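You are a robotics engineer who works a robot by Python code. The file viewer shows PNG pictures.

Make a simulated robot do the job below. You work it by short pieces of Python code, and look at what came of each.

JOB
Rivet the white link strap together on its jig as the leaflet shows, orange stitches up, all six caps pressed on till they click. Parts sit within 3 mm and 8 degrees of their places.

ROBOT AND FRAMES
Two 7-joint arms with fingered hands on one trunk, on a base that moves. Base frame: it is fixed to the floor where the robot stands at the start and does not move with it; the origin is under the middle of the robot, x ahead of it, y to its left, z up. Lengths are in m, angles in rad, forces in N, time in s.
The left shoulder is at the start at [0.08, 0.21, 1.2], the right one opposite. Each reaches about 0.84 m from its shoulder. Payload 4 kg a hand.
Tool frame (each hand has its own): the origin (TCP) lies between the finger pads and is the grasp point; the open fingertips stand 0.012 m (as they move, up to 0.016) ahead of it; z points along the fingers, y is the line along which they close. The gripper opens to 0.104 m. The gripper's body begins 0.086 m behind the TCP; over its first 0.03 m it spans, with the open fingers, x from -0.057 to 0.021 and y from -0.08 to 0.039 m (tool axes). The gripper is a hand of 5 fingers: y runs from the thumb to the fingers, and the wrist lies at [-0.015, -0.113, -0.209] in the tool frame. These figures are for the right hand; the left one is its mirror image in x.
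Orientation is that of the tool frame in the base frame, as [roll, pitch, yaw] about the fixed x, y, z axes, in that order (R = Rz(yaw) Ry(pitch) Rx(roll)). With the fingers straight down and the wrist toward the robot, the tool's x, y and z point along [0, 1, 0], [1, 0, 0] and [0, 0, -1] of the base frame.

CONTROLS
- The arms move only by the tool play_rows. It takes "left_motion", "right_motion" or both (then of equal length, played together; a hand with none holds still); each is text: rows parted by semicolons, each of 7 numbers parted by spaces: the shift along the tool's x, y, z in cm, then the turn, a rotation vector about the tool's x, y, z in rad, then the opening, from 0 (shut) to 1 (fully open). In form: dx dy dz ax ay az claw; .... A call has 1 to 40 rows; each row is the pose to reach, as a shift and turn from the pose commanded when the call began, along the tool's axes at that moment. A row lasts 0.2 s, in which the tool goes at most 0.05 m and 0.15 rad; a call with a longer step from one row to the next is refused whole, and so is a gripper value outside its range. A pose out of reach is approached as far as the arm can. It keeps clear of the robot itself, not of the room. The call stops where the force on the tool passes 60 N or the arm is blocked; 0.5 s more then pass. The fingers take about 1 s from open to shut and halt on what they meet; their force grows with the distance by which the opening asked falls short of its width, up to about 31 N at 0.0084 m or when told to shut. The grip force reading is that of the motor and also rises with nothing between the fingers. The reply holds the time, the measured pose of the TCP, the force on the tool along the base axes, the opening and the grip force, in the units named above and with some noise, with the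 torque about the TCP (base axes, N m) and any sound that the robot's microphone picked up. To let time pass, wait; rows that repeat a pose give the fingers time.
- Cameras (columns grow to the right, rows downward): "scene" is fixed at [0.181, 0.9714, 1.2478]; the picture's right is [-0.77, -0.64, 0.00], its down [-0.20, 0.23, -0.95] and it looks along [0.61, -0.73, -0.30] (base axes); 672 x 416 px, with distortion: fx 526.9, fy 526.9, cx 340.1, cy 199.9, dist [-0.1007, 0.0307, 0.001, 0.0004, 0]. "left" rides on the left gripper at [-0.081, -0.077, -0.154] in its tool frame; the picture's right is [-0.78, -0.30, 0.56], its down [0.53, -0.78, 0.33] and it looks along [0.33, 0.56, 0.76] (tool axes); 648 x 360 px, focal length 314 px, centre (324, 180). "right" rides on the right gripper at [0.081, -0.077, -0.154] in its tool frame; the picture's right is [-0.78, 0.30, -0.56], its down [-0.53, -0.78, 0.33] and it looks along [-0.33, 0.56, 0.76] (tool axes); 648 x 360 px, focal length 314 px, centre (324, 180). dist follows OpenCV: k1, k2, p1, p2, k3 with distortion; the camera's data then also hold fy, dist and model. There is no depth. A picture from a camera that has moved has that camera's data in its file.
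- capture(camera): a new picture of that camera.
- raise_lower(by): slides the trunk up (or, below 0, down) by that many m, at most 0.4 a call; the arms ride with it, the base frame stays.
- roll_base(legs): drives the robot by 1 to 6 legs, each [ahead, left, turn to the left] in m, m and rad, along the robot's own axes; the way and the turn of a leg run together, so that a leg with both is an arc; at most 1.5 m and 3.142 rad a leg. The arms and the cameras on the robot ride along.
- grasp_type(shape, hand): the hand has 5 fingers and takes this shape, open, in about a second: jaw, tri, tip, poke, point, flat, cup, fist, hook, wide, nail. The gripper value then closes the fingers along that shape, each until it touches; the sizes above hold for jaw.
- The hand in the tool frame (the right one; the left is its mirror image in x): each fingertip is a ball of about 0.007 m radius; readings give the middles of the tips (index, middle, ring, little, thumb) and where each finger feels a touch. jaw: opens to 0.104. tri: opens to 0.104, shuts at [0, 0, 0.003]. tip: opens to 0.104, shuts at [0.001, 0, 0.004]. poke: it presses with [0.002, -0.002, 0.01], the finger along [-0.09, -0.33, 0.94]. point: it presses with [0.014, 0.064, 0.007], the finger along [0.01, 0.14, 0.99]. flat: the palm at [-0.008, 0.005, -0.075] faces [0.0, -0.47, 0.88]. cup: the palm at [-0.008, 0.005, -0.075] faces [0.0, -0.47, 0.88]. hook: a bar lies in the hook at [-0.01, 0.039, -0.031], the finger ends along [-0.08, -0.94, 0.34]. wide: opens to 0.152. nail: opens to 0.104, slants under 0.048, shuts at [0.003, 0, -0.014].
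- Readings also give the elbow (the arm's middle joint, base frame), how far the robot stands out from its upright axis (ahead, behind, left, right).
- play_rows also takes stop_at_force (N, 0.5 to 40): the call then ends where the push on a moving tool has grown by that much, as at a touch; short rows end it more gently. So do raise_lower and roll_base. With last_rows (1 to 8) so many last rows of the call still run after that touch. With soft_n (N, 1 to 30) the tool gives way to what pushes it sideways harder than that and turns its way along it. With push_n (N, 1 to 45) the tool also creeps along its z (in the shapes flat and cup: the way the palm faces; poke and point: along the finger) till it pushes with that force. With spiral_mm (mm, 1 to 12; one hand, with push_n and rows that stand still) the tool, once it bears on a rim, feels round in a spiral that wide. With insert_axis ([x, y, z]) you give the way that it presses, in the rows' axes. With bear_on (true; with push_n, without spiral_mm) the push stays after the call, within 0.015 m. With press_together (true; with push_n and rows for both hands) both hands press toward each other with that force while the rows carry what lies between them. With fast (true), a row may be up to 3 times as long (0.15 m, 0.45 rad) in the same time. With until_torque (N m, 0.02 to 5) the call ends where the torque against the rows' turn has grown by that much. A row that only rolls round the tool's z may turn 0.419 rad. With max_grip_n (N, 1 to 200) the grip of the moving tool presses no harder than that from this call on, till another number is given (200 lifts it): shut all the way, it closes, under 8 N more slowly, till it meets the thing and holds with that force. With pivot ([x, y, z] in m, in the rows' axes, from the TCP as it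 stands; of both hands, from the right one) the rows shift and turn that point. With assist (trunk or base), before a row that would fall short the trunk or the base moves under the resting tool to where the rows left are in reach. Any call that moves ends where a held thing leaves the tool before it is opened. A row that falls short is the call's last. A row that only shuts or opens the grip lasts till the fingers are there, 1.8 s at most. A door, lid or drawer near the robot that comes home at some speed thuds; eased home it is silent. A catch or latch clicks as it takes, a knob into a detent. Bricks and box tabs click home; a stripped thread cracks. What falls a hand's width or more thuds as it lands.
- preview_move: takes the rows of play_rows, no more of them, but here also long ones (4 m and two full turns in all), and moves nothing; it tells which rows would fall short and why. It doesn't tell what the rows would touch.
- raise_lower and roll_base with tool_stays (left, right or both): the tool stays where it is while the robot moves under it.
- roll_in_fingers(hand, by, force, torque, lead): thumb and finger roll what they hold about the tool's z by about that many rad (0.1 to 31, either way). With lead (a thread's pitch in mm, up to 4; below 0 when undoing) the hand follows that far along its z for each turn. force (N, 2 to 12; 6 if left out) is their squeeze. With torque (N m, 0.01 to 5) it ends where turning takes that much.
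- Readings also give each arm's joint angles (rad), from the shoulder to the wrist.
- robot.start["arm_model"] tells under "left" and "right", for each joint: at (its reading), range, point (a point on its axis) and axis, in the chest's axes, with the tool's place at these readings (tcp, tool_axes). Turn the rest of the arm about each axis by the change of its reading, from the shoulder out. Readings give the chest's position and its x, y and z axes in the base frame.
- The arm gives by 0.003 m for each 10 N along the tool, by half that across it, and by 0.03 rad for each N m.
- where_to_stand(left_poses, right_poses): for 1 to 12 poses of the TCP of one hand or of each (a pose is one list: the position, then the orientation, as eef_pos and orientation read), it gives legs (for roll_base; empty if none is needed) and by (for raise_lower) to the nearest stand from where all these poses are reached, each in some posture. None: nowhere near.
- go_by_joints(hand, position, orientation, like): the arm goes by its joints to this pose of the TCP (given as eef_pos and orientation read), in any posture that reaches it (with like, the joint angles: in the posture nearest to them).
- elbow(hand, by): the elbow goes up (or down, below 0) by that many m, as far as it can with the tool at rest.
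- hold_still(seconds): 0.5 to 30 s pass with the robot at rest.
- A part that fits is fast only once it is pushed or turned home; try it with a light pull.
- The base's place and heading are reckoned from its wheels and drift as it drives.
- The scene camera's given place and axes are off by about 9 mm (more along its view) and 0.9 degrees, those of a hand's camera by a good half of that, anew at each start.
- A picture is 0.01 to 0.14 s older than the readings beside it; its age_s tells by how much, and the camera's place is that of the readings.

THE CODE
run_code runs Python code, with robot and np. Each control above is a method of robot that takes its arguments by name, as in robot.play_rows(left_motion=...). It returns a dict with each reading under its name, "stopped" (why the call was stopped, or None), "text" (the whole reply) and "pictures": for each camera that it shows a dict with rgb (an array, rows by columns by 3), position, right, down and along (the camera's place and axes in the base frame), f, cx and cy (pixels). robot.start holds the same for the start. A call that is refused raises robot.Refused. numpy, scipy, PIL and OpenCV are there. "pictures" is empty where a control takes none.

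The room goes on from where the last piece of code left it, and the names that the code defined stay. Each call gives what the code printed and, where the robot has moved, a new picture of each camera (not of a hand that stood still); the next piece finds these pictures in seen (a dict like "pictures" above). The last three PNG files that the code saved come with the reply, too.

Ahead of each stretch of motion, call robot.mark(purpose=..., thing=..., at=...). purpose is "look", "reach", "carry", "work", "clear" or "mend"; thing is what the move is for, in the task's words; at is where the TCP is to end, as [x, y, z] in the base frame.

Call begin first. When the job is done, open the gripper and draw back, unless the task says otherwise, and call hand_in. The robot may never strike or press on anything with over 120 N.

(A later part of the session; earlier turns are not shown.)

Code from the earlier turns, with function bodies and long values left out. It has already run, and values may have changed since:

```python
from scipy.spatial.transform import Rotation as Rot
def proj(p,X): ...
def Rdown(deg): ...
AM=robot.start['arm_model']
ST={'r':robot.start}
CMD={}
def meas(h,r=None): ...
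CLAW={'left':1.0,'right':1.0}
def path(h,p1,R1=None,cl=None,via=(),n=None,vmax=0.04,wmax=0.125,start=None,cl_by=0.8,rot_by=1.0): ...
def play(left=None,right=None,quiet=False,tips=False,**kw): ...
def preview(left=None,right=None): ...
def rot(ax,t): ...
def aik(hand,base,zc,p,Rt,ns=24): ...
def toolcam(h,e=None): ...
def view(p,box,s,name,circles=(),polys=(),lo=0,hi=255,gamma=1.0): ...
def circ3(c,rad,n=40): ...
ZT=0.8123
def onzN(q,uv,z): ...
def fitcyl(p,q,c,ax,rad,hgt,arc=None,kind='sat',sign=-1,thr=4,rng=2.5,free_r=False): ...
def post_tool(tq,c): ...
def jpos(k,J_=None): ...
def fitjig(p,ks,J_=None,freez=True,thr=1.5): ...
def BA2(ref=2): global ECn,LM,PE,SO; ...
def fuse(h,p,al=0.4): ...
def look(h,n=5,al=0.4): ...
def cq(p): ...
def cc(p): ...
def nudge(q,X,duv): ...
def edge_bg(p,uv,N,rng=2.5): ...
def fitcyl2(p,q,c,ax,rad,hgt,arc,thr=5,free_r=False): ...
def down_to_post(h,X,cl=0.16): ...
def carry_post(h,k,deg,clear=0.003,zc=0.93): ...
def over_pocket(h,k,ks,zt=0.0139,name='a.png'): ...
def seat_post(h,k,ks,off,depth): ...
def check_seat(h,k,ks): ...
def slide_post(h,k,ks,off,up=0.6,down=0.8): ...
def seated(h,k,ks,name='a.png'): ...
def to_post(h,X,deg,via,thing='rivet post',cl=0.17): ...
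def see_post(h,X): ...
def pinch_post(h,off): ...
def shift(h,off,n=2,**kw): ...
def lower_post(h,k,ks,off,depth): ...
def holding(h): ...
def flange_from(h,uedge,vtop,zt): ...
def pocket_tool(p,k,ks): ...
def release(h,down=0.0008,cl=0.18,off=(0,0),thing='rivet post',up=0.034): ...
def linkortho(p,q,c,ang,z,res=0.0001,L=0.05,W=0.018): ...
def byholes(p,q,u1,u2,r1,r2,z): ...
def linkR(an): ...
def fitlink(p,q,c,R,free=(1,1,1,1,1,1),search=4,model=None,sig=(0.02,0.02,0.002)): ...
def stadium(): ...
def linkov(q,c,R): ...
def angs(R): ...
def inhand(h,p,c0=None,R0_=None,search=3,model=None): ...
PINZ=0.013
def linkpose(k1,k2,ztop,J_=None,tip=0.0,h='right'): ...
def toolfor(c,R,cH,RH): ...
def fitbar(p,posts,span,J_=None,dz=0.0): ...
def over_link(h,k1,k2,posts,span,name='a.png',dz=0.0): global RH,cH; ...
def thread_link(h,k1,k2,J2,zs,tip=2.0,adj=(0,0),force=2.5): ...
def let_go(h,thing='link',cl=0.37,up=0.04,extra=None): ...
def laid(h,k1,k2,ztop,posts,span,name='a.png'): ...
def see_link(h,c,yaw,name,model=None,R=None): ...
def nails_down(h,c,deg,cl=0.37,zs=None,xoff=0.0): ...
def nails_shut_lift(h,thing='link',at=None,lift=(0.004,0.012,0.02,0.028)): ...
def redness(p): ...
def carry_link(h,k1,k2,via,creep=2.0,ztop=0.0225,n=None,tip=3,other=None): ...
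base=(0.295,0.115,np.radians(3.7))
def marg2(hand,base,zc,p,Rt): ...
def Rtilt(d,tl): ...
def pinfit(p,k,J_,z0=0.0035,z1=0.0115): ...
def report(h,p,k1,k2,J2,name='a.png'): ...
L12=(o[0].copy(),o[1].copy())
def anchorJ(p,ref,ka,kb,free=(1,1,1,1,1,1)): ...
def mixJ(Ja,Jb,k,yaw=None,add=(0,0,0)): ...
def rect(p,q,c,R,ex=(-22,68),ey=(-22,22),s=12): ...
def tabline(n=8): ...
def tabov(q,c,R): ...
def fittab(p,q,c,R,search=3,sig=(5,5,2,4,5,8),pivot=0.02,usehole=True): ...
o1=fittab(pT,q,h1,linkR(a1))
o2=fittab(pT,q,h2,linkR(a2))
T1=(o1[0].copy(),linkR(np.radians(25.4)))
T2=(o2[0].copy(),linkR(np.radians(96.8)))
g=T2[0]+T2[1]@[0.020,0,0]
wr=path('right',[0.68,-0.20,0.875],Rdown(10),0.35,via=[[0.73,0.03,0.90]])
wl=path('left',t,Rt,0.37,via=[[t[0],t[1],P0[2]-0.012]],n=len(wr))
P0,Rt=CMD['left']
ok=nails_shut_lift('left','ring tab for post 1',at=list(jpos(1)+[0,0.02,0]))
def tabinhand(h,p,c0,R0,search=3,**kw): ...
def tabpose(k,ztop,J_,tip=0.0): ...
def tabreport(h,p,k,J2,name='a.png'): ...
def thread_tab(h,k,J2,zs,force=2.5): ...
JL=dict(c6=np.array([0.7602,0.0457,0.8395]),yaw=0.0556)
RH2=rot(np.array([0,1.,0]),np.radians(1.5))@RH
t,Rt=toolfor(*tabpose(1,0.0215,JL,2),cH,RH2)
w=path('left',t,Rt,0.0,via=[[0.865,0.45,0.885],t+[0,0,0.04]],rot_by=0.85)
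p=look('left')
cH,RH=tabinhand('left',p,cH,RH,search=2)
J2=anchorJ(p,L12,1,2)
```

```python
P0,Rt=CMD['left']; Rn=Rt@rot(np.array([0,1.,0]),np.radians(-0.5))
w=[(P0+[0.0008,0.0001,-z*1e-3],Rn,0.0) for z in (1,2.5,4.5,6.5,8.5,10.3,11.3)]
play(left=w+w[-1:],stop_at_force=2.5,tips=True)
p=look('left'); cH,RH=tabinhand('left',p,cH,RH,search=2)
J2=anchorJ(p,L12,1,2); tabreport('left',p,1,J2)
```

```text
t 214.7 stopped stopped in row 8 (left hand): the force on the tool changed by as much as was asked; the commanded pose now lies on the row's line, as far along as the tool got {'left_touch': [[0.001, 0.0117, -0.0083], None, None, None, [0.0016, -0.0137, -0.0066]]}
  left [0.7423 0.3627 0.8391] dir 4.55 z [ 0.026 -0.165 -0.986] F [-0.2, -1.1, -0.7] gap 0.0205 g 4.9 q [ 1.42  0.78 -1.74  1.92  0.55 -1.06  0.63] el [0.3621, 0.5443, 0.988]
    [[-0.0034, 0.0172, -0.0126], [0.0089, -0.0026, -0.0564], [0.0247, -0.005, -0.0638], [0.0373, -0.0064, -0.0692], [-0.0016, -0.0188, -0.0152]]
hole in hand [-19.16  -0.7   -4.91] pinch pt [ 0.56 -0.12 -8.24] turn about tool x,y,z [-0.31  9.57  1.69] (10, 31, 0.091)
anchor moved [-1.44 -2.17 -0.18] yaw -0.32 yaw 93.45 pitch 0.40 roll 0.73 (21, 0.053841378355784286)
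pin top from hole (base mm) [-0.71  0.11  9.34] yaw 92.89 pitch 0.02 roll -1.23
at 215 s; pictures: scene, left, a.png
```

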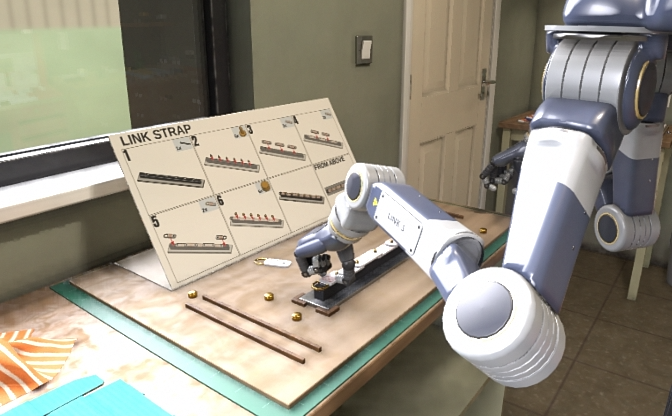

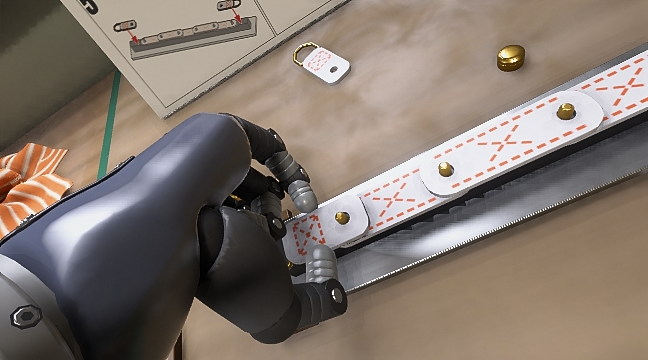

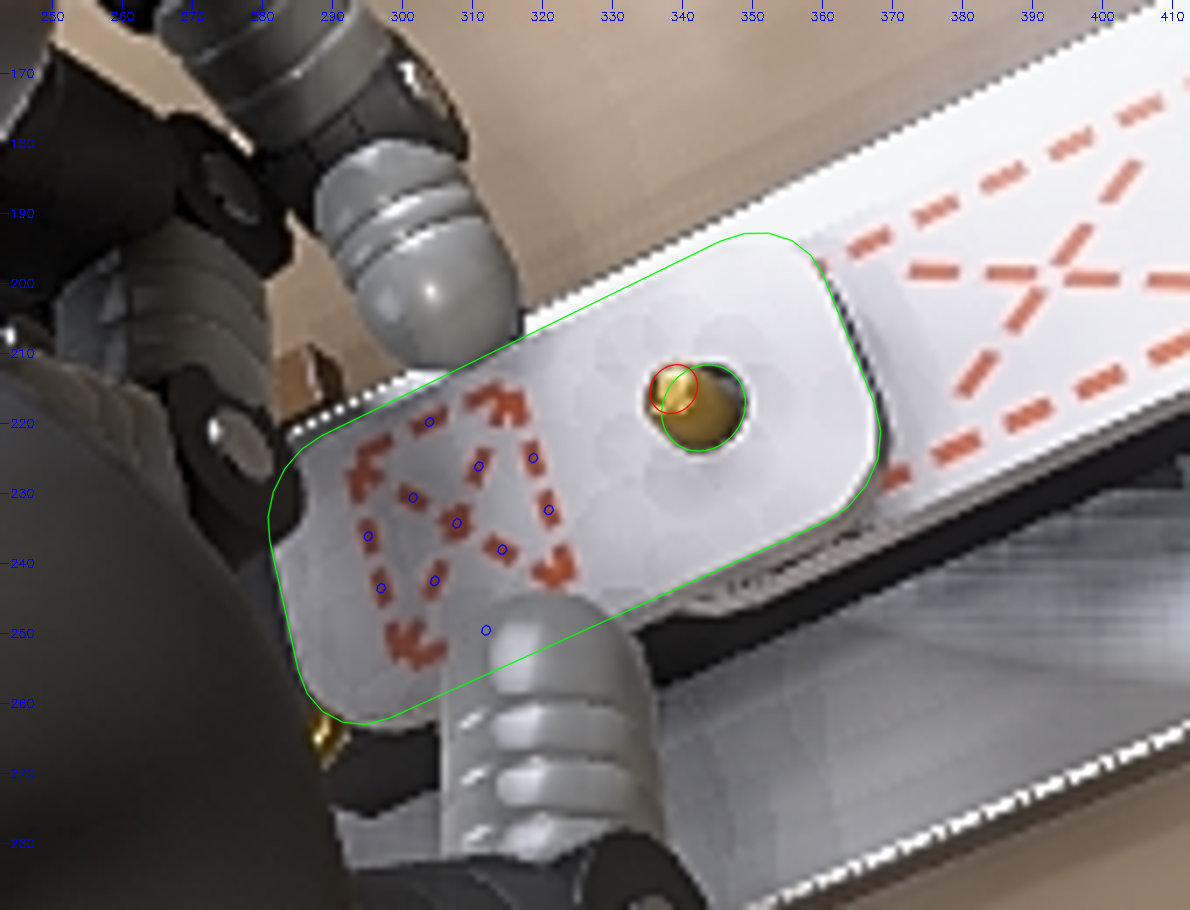

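```python
let_go('left')
p=look('left'); q=cc(p); J2=anchorJ(p,L12,1,2); c,R=tabpose(1,0.006,J2); o=fittab(p,q,c,R); print('tab off (mm)',((o[0]-c)*1000).round(1),angs(o[1]),o[2:]); uv=proj(q,c)[0]
view(p,(uv[0]-110,uv[1]-60,uv[0]+70,uv[1]+80),6,'a.png',gamma=0.9)
o1=fittab(p,q,*T1); print('T1',o1[0],angs(o1[1]),o1[2:])
g=T1[0]+T1[1]@[0.020,0,0]
for tl in (-8,-10,-12):
    Rg=Rtilt(115.4,tl); tg=np.array([g[0],g[1],ZT+0.003])-Rg@np.array([0,-0.0007,-0.0085]); hov=tg+[0,0,0.04]
    w=path('left',hov,Rg,0.37,via=[[0.80,0.36,0.90],hov+[0,0,0.04]]); print(tl,len(w),preview(left=w+[(tg,Rg,0.37)]))
    print([ (zc,marg2('left',base,zc,tg,Rg)) for zc in (1.2,1.15,1.1)])
```

```text
t 217.0 stopped None {}
  left [0.7423 0.3631 0.8802] dir 4.48 z [ 0.001  0.002 -1.   ] F [-0.2, -0.3, -1.4] gap 0.0374 g 0.1 q [ 1.23  0.86 -1.62  2.01  0.47 -1.33  0.73] el [0.406, 0.5551, 1.0046]
anchor moved [-0.44 -2.79 -0.84] yaw -0.20 yaw 93.57 pitch 0.79 roll 0.60 (22, 0.08384464124648616)
tab off (mm) [ 0.3 -0.1  1. ] yaw 93.37 pitch 0.12 roll -0.14 (11, 61, 0.046)
T1 [0.8968 0.3235 0.8158] yaw 25.54 pitch 0.07 roll -0.14 (11, 70, 0.044)
-8 21 every row is in reach
left fingertips at the last pose, as now bent (base frame): [[0.904, 0.359, 0.82], [0.903, 0.325, 0.853], [0.889, 0.315, 0.858], [0.879, 0.309, 0.863], [0.927, 0.311, 0.822]]
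[(1.2, (-9, np.float64(0.608))), (1.15, (np.float64(0.28), np.float64(0.594))), (1.1, (np.float64(0.31), np.float64(0.584)))]
-10 21 every row is in reach
left fingertips at the last pose, as now bent (base frame): [[0.904, 0.359, 0.82], [0.902, 0.325, 0.852], [0.888, 0.315, 0.856], [0.877, 0.309, 0.861], [0.927, 0.311, 0.822]]
[(1.2, (-9, np.float64(0.603))), (1.15, (np.float64(0.37), np.float64(0.589))), (1.1, (np.float64(0.3), np.float64(0.579)))]
-12 21 every row is in reach
left fingertips at the last pose, as now bent (base frame): [[0.904, 0.359, 0.82], [0.9, 0.324, 0.852], [0.886, 0.314, 0.855], [0.876, 0.308, 0.86], [0.926, 0.311, 0.822]]
[(1.2, (np.float64(0.16), np.float64(0.598))), (1.15, (np.float64(0.39), np.float64(0.584))), (1.1, (np.float64(0.28), np.float64(0.574)))]
at 217 s; pictures: scene, left, a.png
```

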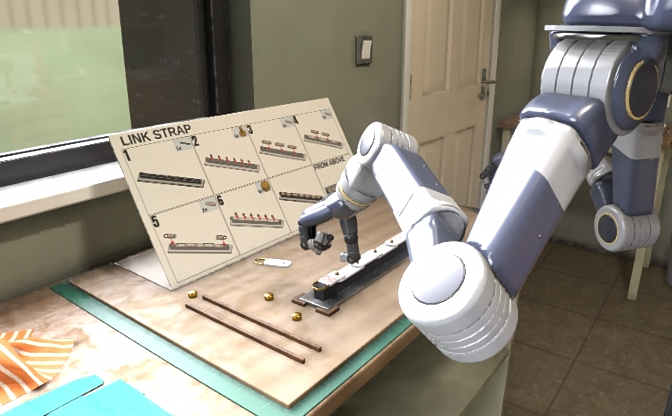

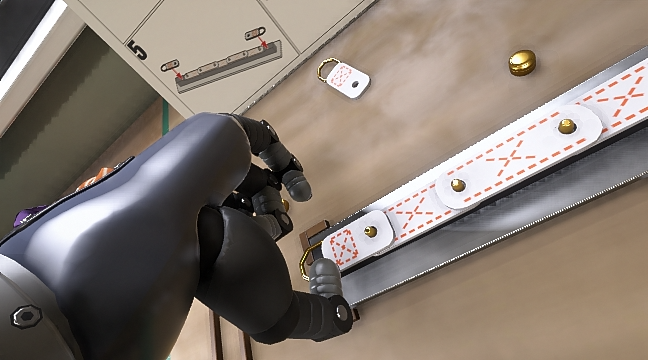

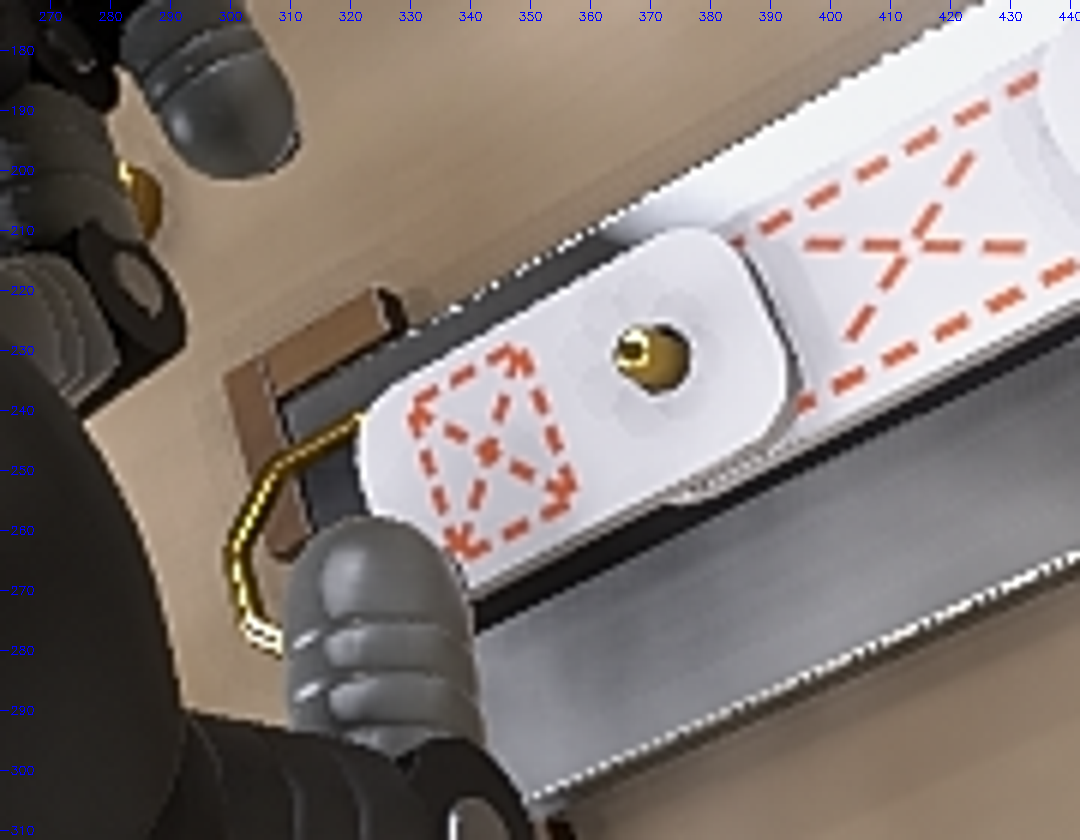

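```python
LT1=(o[0].copy(),o[1].copy())
Rg=Rtilt(115.4,-11); tg=np.array([g[0],g[1]-0.001,ZT+0.003])-Rg@np.array([0,-0.0007,-0.0085]); hov=tg-Rg[:,2]*0.036
w=path('left',hov,Rg,0.37,via=[[0.80,0.36,0.90],hov+[-0.01,0,0.04]])
nl=np.cross([0.038,-0.637,0],[0.145,0.0086,0.258]); nl/=np.linalg.norm(nl); nl*=-np.sign(nl[0])
pts=np.array([[-0.081,-0.077,-0.154],[0,0.065,-0.05],[0.058,0.04,-0.05],[0,-0.068,-0.04],[0.015,-0.113,-0.209]])
print('leaflet gap',np.min([[(P+R@x-[0.970,0.532,0.812])@nl for x in pts] for P,R,_ in w+[(tg,Rg,0)]],0))
robot.mark(purpose='reach',thing='ring tab for post 6',at=[float(v) for v in tg])
r=play(left=w+w[-1:]); print(r['chest position'])
p=look('left'); q=cc(p); o=fittab(p,q,*T1,search=4); print(o[0],angs(o[1]),o[2:]); uv=proj(q,o[0]+o[1]@[0.02,0,0])[0]
view(p,(uv[0]-80,uv[1]-60,uv[0]+80,uv[1]+60),7,'a.png',polys=tabov(q,*o[:2]),gamma=0.8)
```

```text
leaflet gap [0.0708 0.1076 0.14   0.0579 0.1611]
t 222.3 stopped None {}
  left [0.9098 0.3318 0.8409] dir 115.39 z [ 0.175  0.08  -0.981] F [0.5, 0.1, -0.6] gap 0.0374 g 0.1 q [-0.13  1.15 -0.78  0.43  0.13 -1.81  2.41] el [0.629, 0.3244, 1.0621]
[0.299, 0.1149, 1.1987]
[0.8976 0.3257 0.8156] yaw 25.39 pitch 0.61 roll 0.59 (11, 56, 0.05)
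at 222 s; pictures: scene, left, a.png
```

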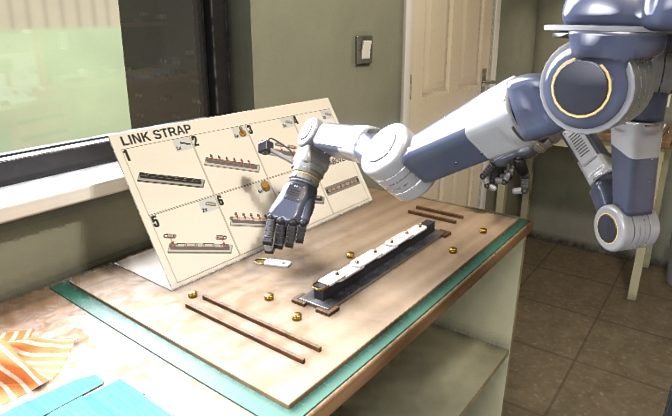

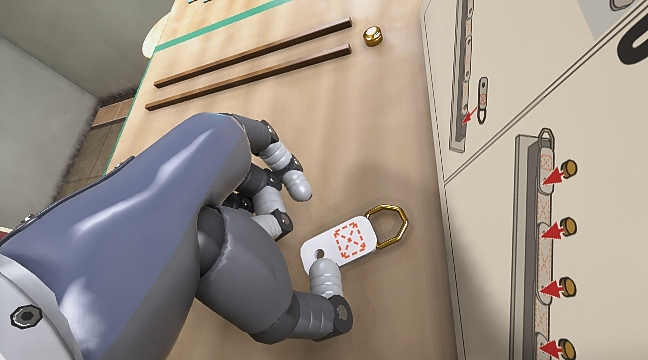

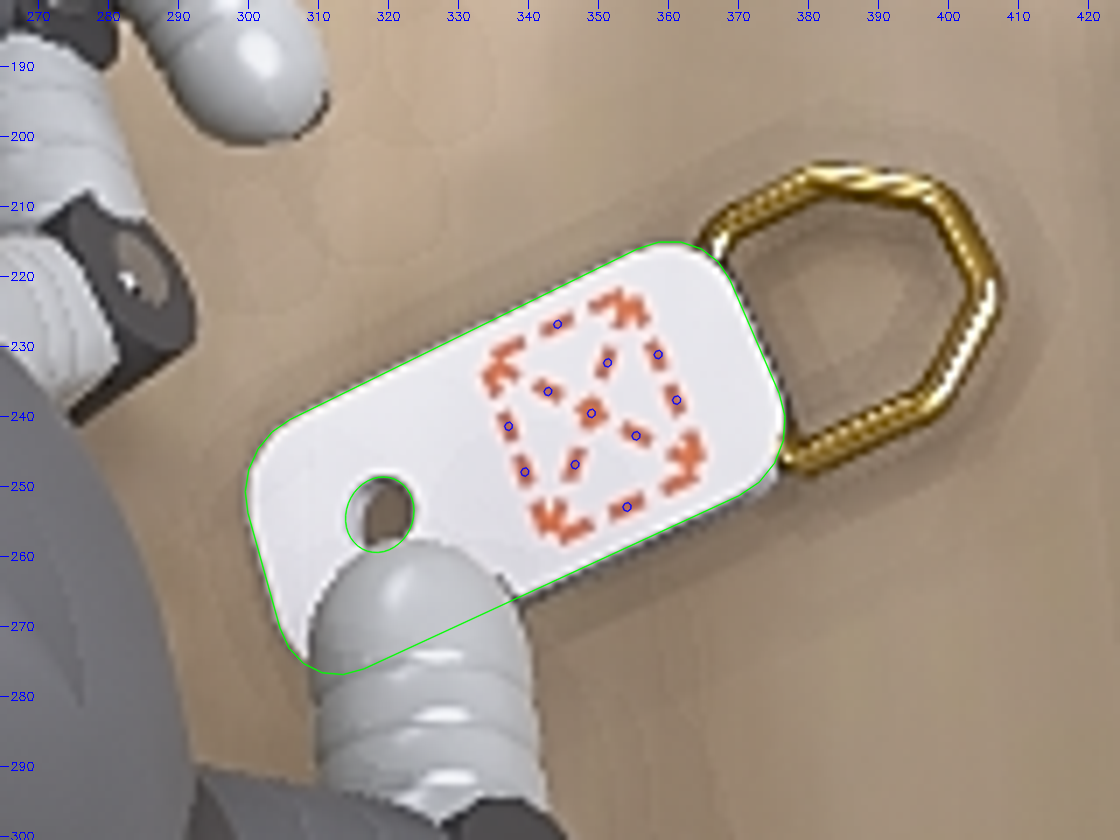

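```python
T1b=(o[0].copy(),linkR(np.radians(25.4)))
g=T1b[0]+T1b[1]@[0.0175,0,0]
Rg=Rtilt(115.4,-11); tg=np.array([g[0],g[1],ZT+0.003])-Rg@np.array([0,-0.0007,-0.0095])
print(tg)
for dz in (0,0.004,0.01): print(dz,preview(left=path('left',tg+Rg[:,2]*dz,Rg,0.37,n=4)))
print(aik('left',(0.299,0.115,np.radians(3.6)),1.1987,CMD['left'][0],CMD['left'][1])[1],aik('left',(0.299,0.115,np.radians(3.6)),1.1987,tg,Rg)[1],aik('left',(0.299,0.115,np.radians(3.6)),1.16,tg,Rg)[1], 2*np.linalg.norm(np.array(AM['left']['point'][3])-AM['left']['point'][1]))
```

```text
[0.9147 0.3346 0.806 ]
0 every row is in reach
left fingertips at the last pose, as now bent (base frame): [[0.902, 0.358, 0.819], [0.9, 0.323, 0.852], [0.885, 0.313, 0.856], [0.875, 0.307, 0.86], [0.925, 0.31, 0.821]]
0.004 every row is in reach
left fingertips at the last pose, as now bent (base frame): [[0.903, 0.358, 0.816], [0.9, 0.324, 0.848], [0.886, 0.314, 0.852], [0.876, 0.308, 0.856], [0.926, 0.31, 0.818]]
0.01 every row is in reach
left fingertips at the last pose, as now bent (base frame): [[0.904, 0.359, 0.81], [0.901, 0.324, 0.842], [0.887, 0.314, 0.846], [0.877, 0.308, 0.851], [0.927, 0.311, 0.812]]
0.5807507029300292 0.595367384418796 0.5841141842077028 0.6012995592880475
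at 222 s; pictures: scene
```

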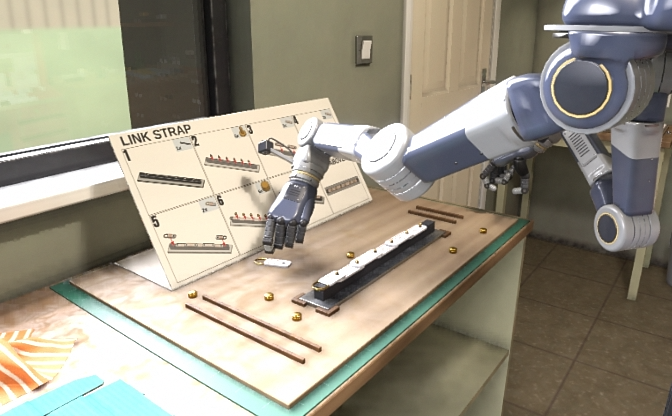

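```python
r=robot.raise_lower(by=-0.026); ST['r']=r; print(r['stopped'],r['chest position'])
for h in CMD: CMD[h]=(CMD[h][0]-[0,0,0.026],CMD[h][1]); print(h,CMD[h][0],meas(h)[0])
t=tg+[0,0,0.002]
play(left=path('left',t,Rg,0.37,n=3),quiet=True)
P0,Rt=CMD['left']; r=play(left=[(P0-[0,0,0.001],Rt,0.37) for k in range(1,6)],push_n=3)
ok=nails_shut_lift('left','ring tab for post 6',at=list(jpos(6)+[0,-0.018,0]))
if ok:
    p=look('left'); cH,RH=tabinhand('left',p,np.array([0.018,-0.0007,-0.0115]),rot(np.array([0,1.,0]),np.radians(11))@np.diag([-1.,1,-1])); view(p,(243,160,413,290),7,'a.png',polys=tabov(toolcam('left'),cH,RH),gamma=0.8)
```

```text
None [0.2975, 0.115, 1.1736]
left [0.91   0.3317 0.8157] [0.9087 0.3323 0.8155]
right [ 0.6803 -0.2004  0.8485] [ 0.6793 -0.2036  0.8494]
t 225.5 stopped None {'left_touch': [[0.0017, 0.0219, -0.0085], None, None, None, [0.0015, -0.0291, -0.0074]]}
  left [0.9155 0.3355 0.8056] dir 115.17 z [ 0.177  0.081 -0.981] F [1.1, -0.4, 2.5] gap 0.0385 g 0.1 q [-0.15  1.17 -0.81  0.33  0.17 -1.74  2.41] el [0.6334, 0.3193, 1.0405]
t 226.4 stopped None {'left_touch': [[-0.0018, 0.0117, -0.0089], None, None, None, [0.0005, -0.0209, -0.0079]]}
  left [0.9165 0.3334 0.8048] dir 115.22 z [ 0.177  0.081 -0.981] F [-0.3, -0.5, 4.9] gap 0.0226 g 1.1 q [-0.16  1.18 -0.81  0.32  0.17 -1.74  2.41] el [0.6347, 0.3211, 1.0461]
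    [[-0.0027, 0.0165, -0.0131], [0.0086, -0.0039, -0.0476], [0.0256, -0.0071, -0.0548], [0.0355, -0.0085, -0.0612], [-0.0015, -0.0209, -0.0155]]
NOT HELD
at 226 s; pictures: scene, right, left
```

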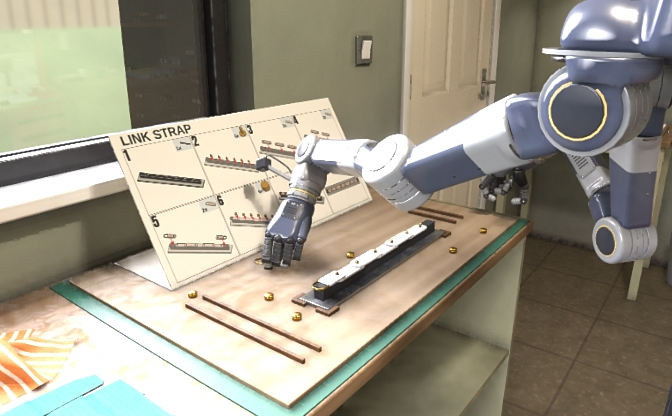

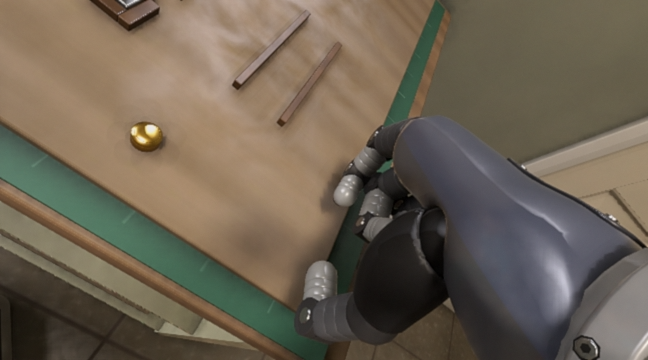

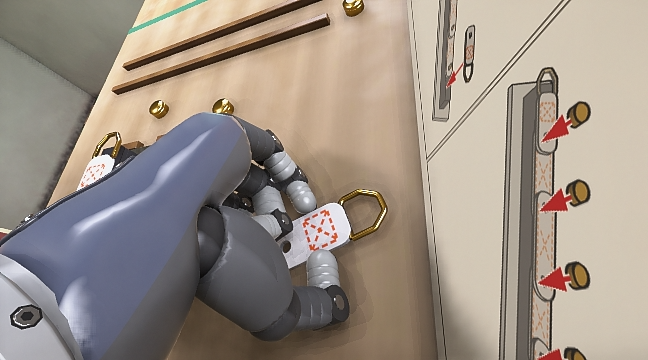

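```python
ok=nails_shut_lift('left','ring tab for post 6',at=list(jpos(6)+[0,-0.018,0]))
p=look('left'); cH,RH=tabinhand('left',p,np.array([0.018,-0.0007,-0.0115]),rot(np.array([0,1.,0]),np.radians(11))@np.diag([-1.,1,-1])); view(p,(243,160,413,290),7,'a.png',polys=tabov(toolcam('left'),cH,RH),gamma=0.8)
```

```text
t 227.3 stopped None {'left_touch': [[-0.0009, 0.0116, -0.0095], None, None, None, [0.0004, -0.0168, -0.008]]}
  left [0.9165 0.3335 0.8046] dir 115.22 z [ 0.177  0.081 -0.981] F [1.0, -0.4, 2.5] gap 0.021 g 5.0 q [-0.16  1.18 -0.81  0.32  0.17 -1.74  2.41] el [0.6347, 0.3211, 1.0461]
    [[-0.0025, 0.017, -0.0129], [0.0074, -0.0047, -0.0537], [0.0246, -0.007, -0.0613], [0.0365, -0.0066, -0.0676], [-0.0028, -0.0197, -0.0148]]
t 228.7 stopped None {'left_touch': [[-0.0003, 0.0122, -0.0083], None, None, None, [0.0, -0.0135, -0.0073]]}
  left [0.9155 0.336  0.833 ] dir 115.40 z [ 0.176  0.082 -0.981] F [-0.1, -0.6, 0.3] gap 0.0208 g 4.9 q [-0.12  1.18 -0.81  0.43  0.16 -1.83  2.39] el [0.6363, 0.3295, 1.0443]
    [[-0.0025, 0.017, -0.0129], [0.0079, -0.0028, -0.0573], [0.0252, -0.0049, -0.064], [0.0369, -0.0056, -0.0694], [-0.0028, -0.0197, -0.0148]]
hole in hand [ 17.41  -0.77 -13.17] pinch pt [-2.1  -0.77 -8.79] turn about tool x,y,z [-0.44 12.66  0.04] (11, 42, 0.091)
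at 229 s; pictures: scene, left, a.png
```

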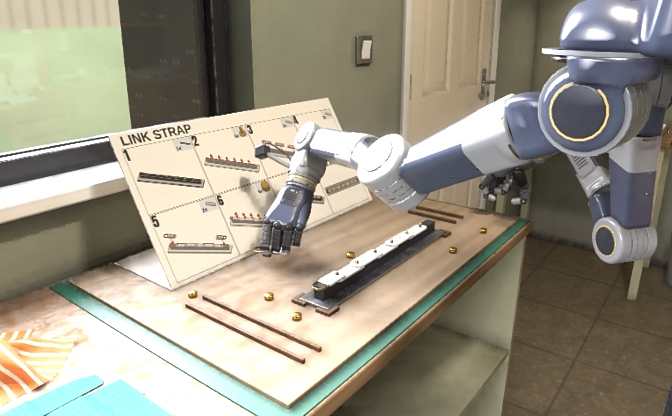

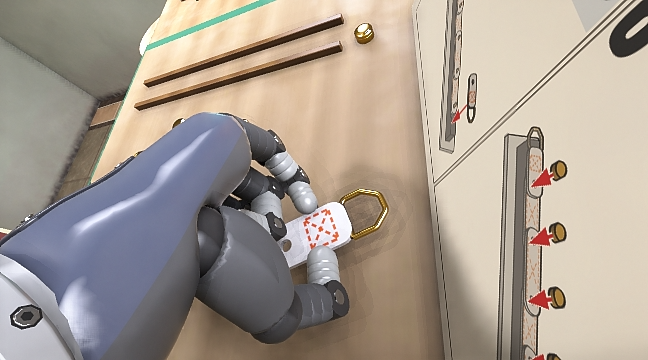

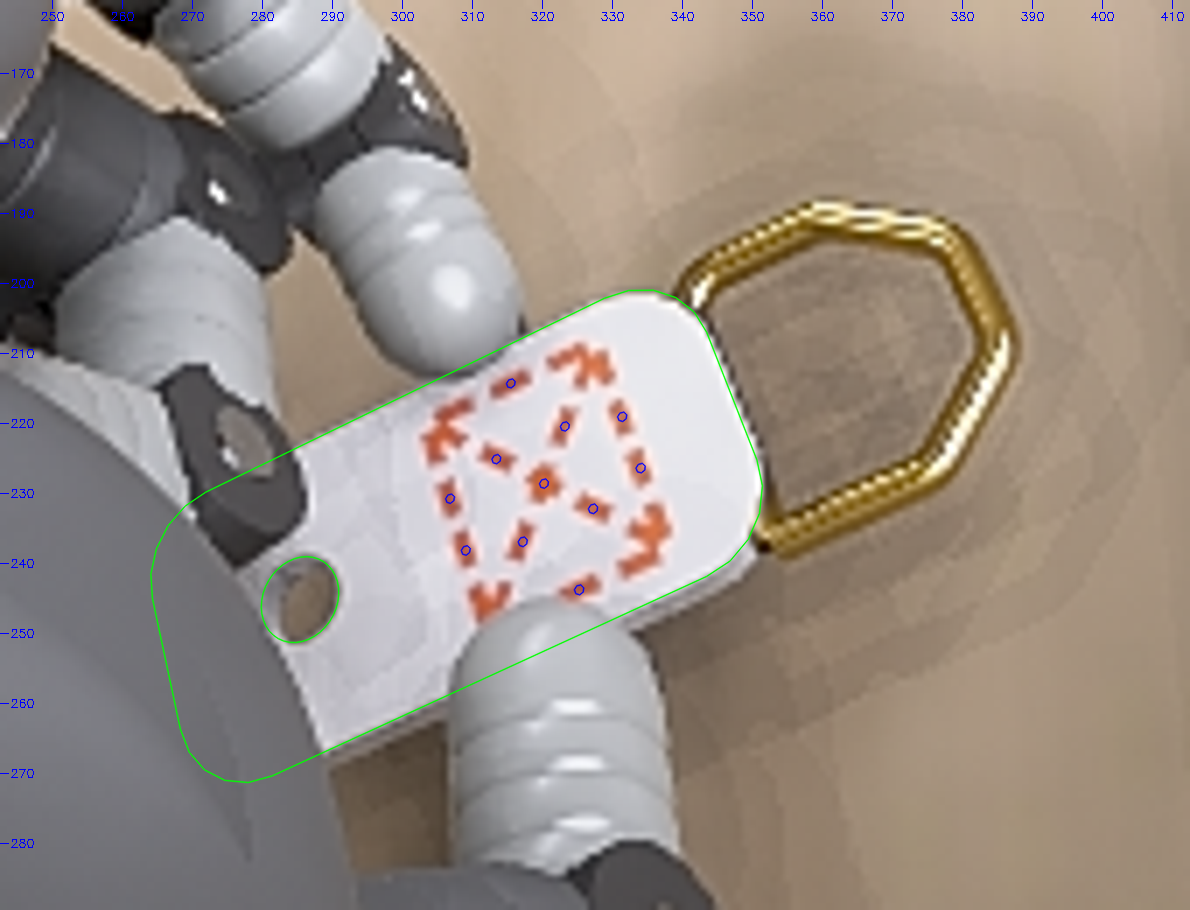

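```python
JL=dict(c6=np.array([0.7600,0.0455,0.8398]),yaw=0.056)
RH2=rot(np.array([0,1.,0]),np.radians(1.0))@RH; cH2=cH+RH@[0.018,0,0]-RH2@[0.018,0,0]
t,Rt=toolfor(*tabpose(6,0.0215,JL,0),cH2,RH2)
w=path('left',t,Rt,0.0,via=[[0.89,0.31,0.90],t+[0.03,0.05,0.05],t+[0,0,0.04]],rot_by=0.9)
print(t,len(w),preview(left=w)); print('leaflet gap',np.min([[(P+R@x-[0.970,0.532,0.812])@nl for x in pts] for P,R,_ in w],0))
print(np.array([x[0] for x in w]).round(3))
play(left=w+w[-1:])
p=look('left'); cH,RH=tabinhand('left',p,cH,RH,search=2); tabreport('left',p,6,JL)
```

```text
[0.7618 0.0255 0.8523] 24 every row is in reach
left fingertips at the last pose, as now bent (base frame): [[0.779, 0.027, 0.866], [0.758, 0.047, 0.906], [0.755, 0.065, 0.909], [0.753, 0.078, 0.911], [0.742, 0.025, 0.868]]
leaflet gap [0.0913 0.1234 0.1572 0.0782 0.1843]
[[0.914 0.332 0.838]
 [0.91  0.327 0.845]
 [0.905 0.319 0.852]
 [0.9   0.309 0.858]
 [0.893 0.298 0.864]
 [0.886 0.284 0.87 ]
 [0.878 0.269 0.875]
 [0.87  0.253 0.879]
 [0.862 0.235 0.882]
 [0.854 0.217 0.885]
 [0.845 0.199 0.888]
 [0.836 0.18  0.89 ]
 [0.827 0.161 0.891]
 [0.819 0.143 0.892]
 [0.81  0.125 0.892]
 [0.802 0.107 0.891]
 [0.794 0.09  0.89 ]
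 [0.786 0.074 0.888]
 [0.779 0.06  0.885]
 [0.773 0.047 0.881]
 [0.768 0.037 0.875]
 [0.764 0.029 0.867]
 [0.762 0.026 0.859]
 [0.762 0.026 0.852]]
t 233.8 stopped None {'left_touch': [[0.0004, 0.0118, -0.0087], None, None, None, [-0.0006, -0.0133, -0.0078]]}
  left [0.7604 0.0261 0.8535] dir 3.30 z [-0.001 -0.236 -0.972] F [0.1, -0.2, -0.3] gap 0.0204 g 5.3 q [ 0.02  0.87 -1.28  1.59  0.27 -1.46  1.42] el [0.5855, 0.3648, 0.9754]
hole in hand [ 16.86  -0.87 -14.28] pinch pt [-2.38 -0.82 -8.81] turn about tool x,y,z [ 0.91 15.86 -0.27] (8, 24, 0.054)
pin top from hole (base mm) [ 0.52 -0.15 -6.73] yaw -86.63 pitch -2.24 roll -1.52
at 234 s; pictures: scene, left, a.png
```

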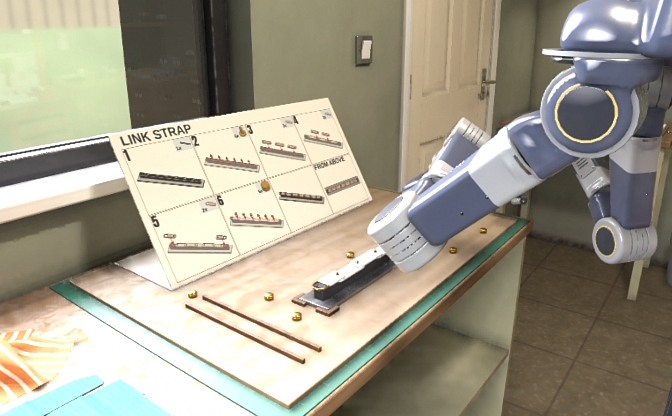

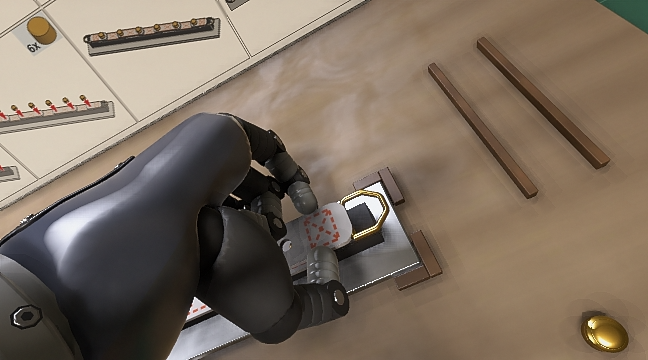

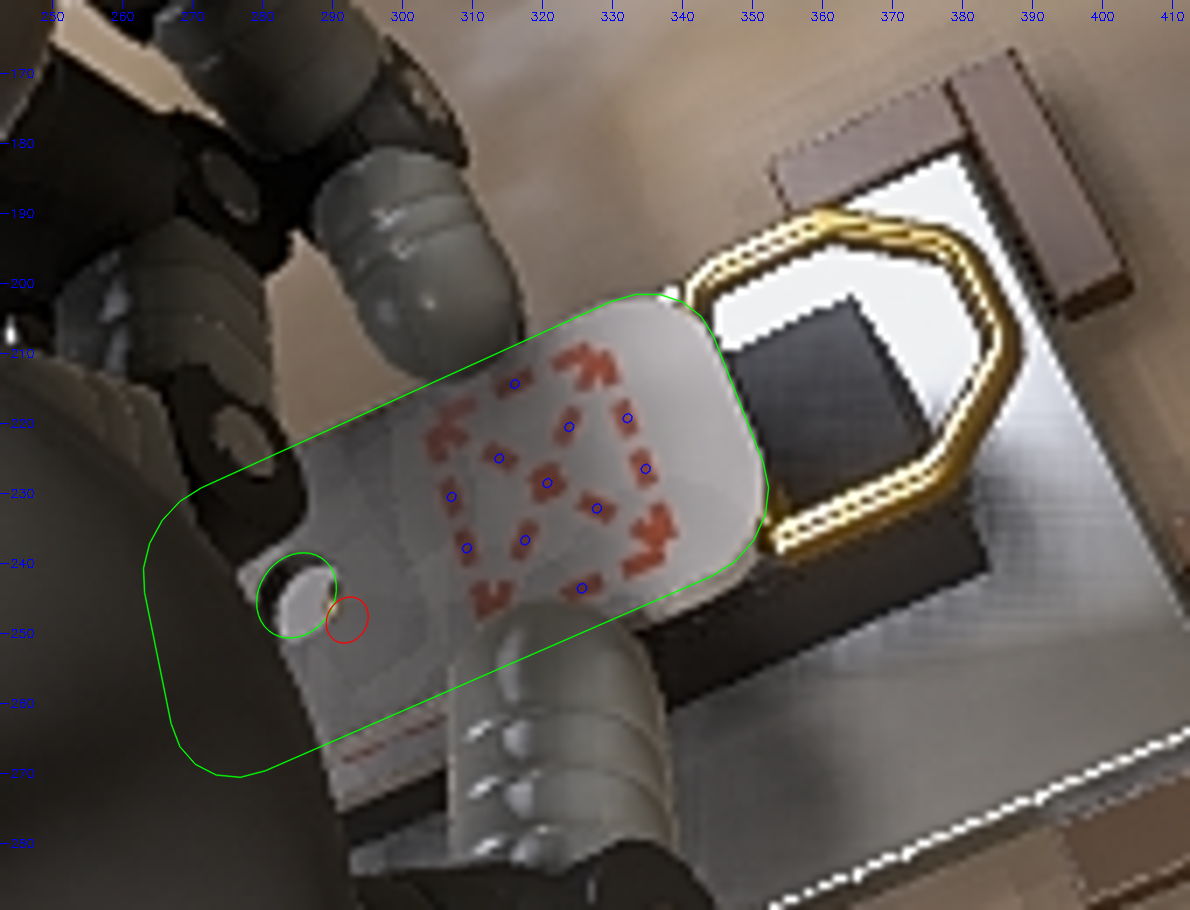

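```python
RH=rot(np.array([0,1.,0]),np.radians(15.8))@rot(np.array([1.,0,0]),np.radians(0.3))@np.diag([-1.,1,-1])
thread_tab('left',6,JL,[(20.5,-1),(18.7,0),(17.0,0)])
p=look('left'); cH,RH=tabinhand('left',p,cH,RH,search=2); tabreport('left',p,6,JL)
q=cc(p); view(p,(265,225,315,265),20,'b.png',polys=[(proj(q,circ3(jpos(6,JL)+[0,0,PINZ],0.002)),(255,0,0))],gamma=0.6)
```

```text
first step [ 0.5752 -0.2308 -1.808 ]
t 235.0 stopped None {'left_touch': [[-0.0003, 0.0123, -0.0085], None, None, None, [0.0015, -0.0141, -0.0094]]}
  left [0.7621 0.0262 0.8477] dir 3.26 z [ 0.018 -0.27  -0.963] F [-0.3, 0.0, 0.0] gap 0.0204 g 5.0 q [ 0.06  0.85 -1.31  1.6   0.25 -1.4   1.44] el [0.5793, 0.3743, 0.9708]
    [[-0.0025, 0.017, -0.0129], [0.0079, -0.0028, -0.0573], [0.0252, -0.0049, -0.064], [0.0369, -0.0056, -0.0694], [-0.0018, -0.0195, -0.0149]]
hole in hand [ 16.31  -2.65 -14.95] pinch pt [ -3.2   -2.39 -10.54] turn about tool x,y,z [ 1.27 12.7  -0.9 ] (11, 27, 0.13)
pin top from hole (base mm) [ 1.53  0.47 -1.77] yaw -86.02 pitch 3.06 roll -1.15
at 235 s; pictures: scene, left, a.png, b.png
```

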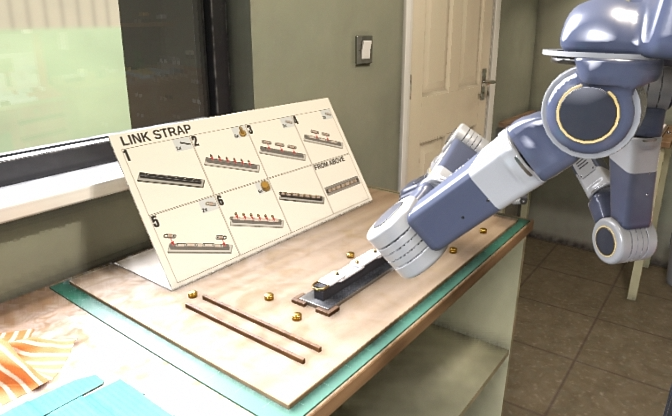

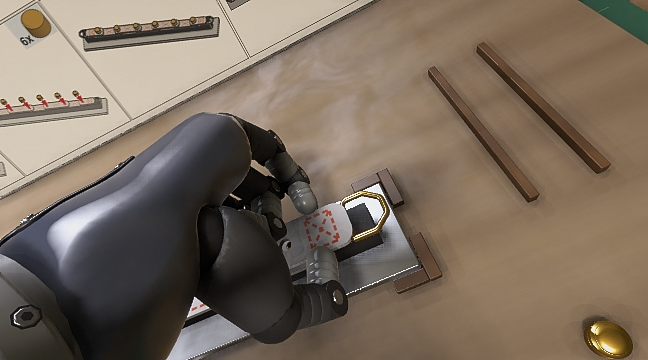

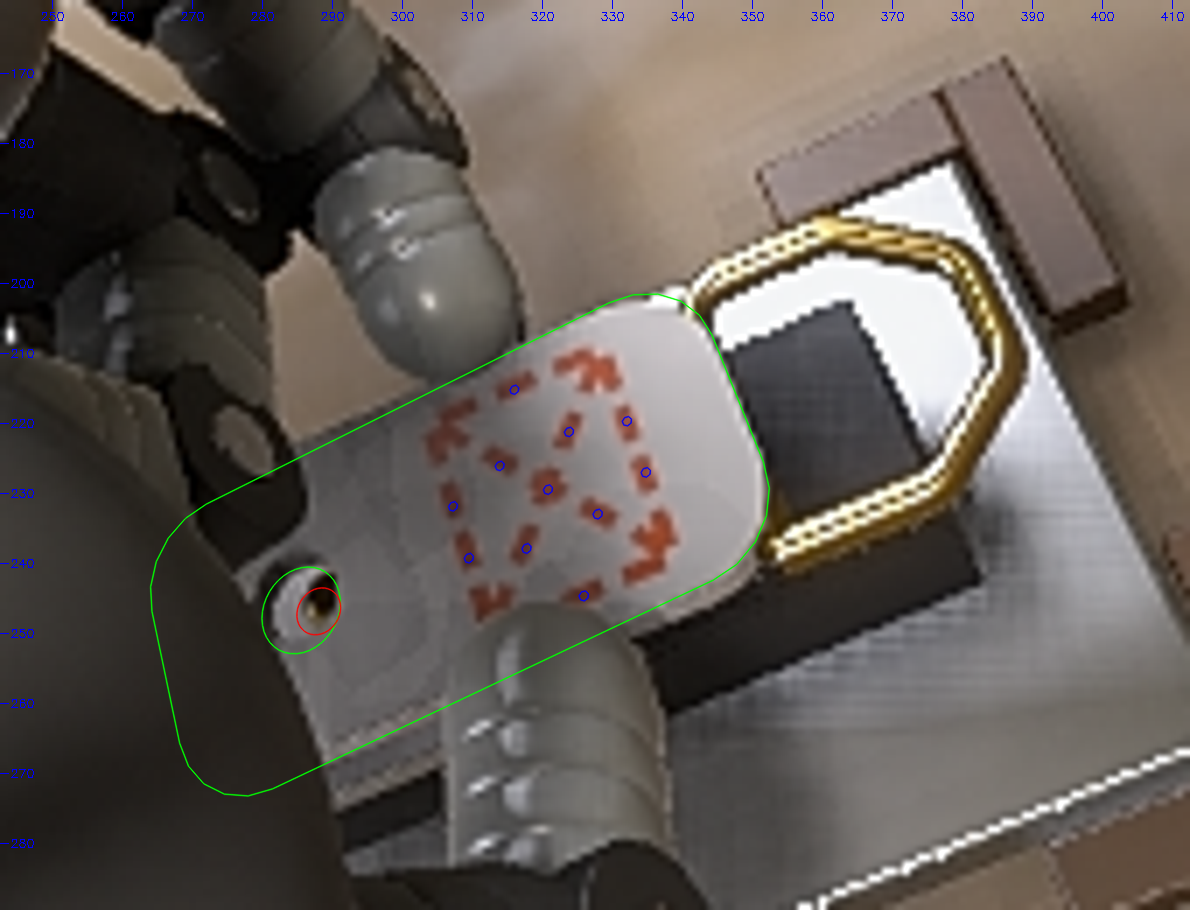

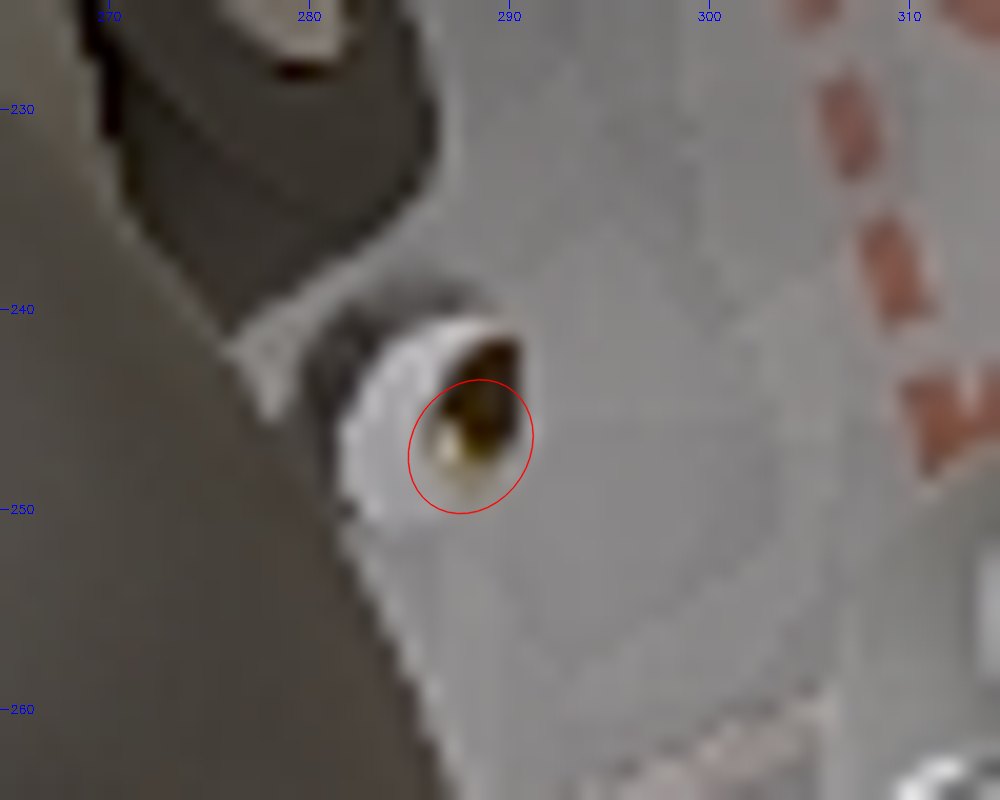

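```python
P0,Rt=CMD['left']; Rn=Rt@rot(np.array([0,1.,0]),np.radians(-1.0))
w=[(P0+[0.0005,-0.0007,-z*1e-3],Rn,0.0) for z in (1,2.5,4.0,5.5,7.0)]
play(left=w+w[-1:],stop_at_force=2.5,tips=True)
p=look('left',n=10); c0=np.array([0.0168,-0.0009,-0.0146]); R0=rot(np.array([0,1.,0]),np.radians(17))@np.diag([-1.,1,-1])
cH,RH=tabinhand('left',p,c0,R0,search=0,sig=(1,1,0.1,0.3,2,2),usehole=False); tabreport('left',p,6,JL)
q=cc(p); view(p,(265,225,315,265),20,'b.png',polys=[(proj(q,circ3(jpos(6,JL)+[0,0,PINZ],0.002)),(255,0,0))],gamma=0.6)
```

```text
t 236.4 stopped None {'left_touch': [[0.0005, 0.0115, -0.0073], None, None, None, [0.001, -0.0139, -0.0078]]}
  left [0.7627 0.0253 0.8405] dir 3.24 z [ 0.02  -0.287 -0.958] F [-0.4, -0.1, 0.3] gap 0.0204 g 5.2 q [ 0.06  0.83 -1.32  1.59  0.23 -1.36  1.45] el [0.5726, 0.375, 0.9671]
    [[-0.0025, 0.017, -0.0129], [0.0079, -0.0028, -0.0573], [0.0252, -0.0049, -0.064], [0.0369, -0.0056, -0.0694], [-0.0018, -0.0195, -0.0149]]
hole in hand [ 17.14  -1.32 -13.6 ] pinch pt [-2.28 -1.42 -8.79] turn about tool x,y,z [ 0.01 13.9   0.29] (10, 13, 0.135)
pin top from hole (base mm) [-0.54  0.66  7.23] yaw -87.05 pitch 2.84 roll 0.30
at 236 s; pictures: scene, left, a.png, b.png
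```

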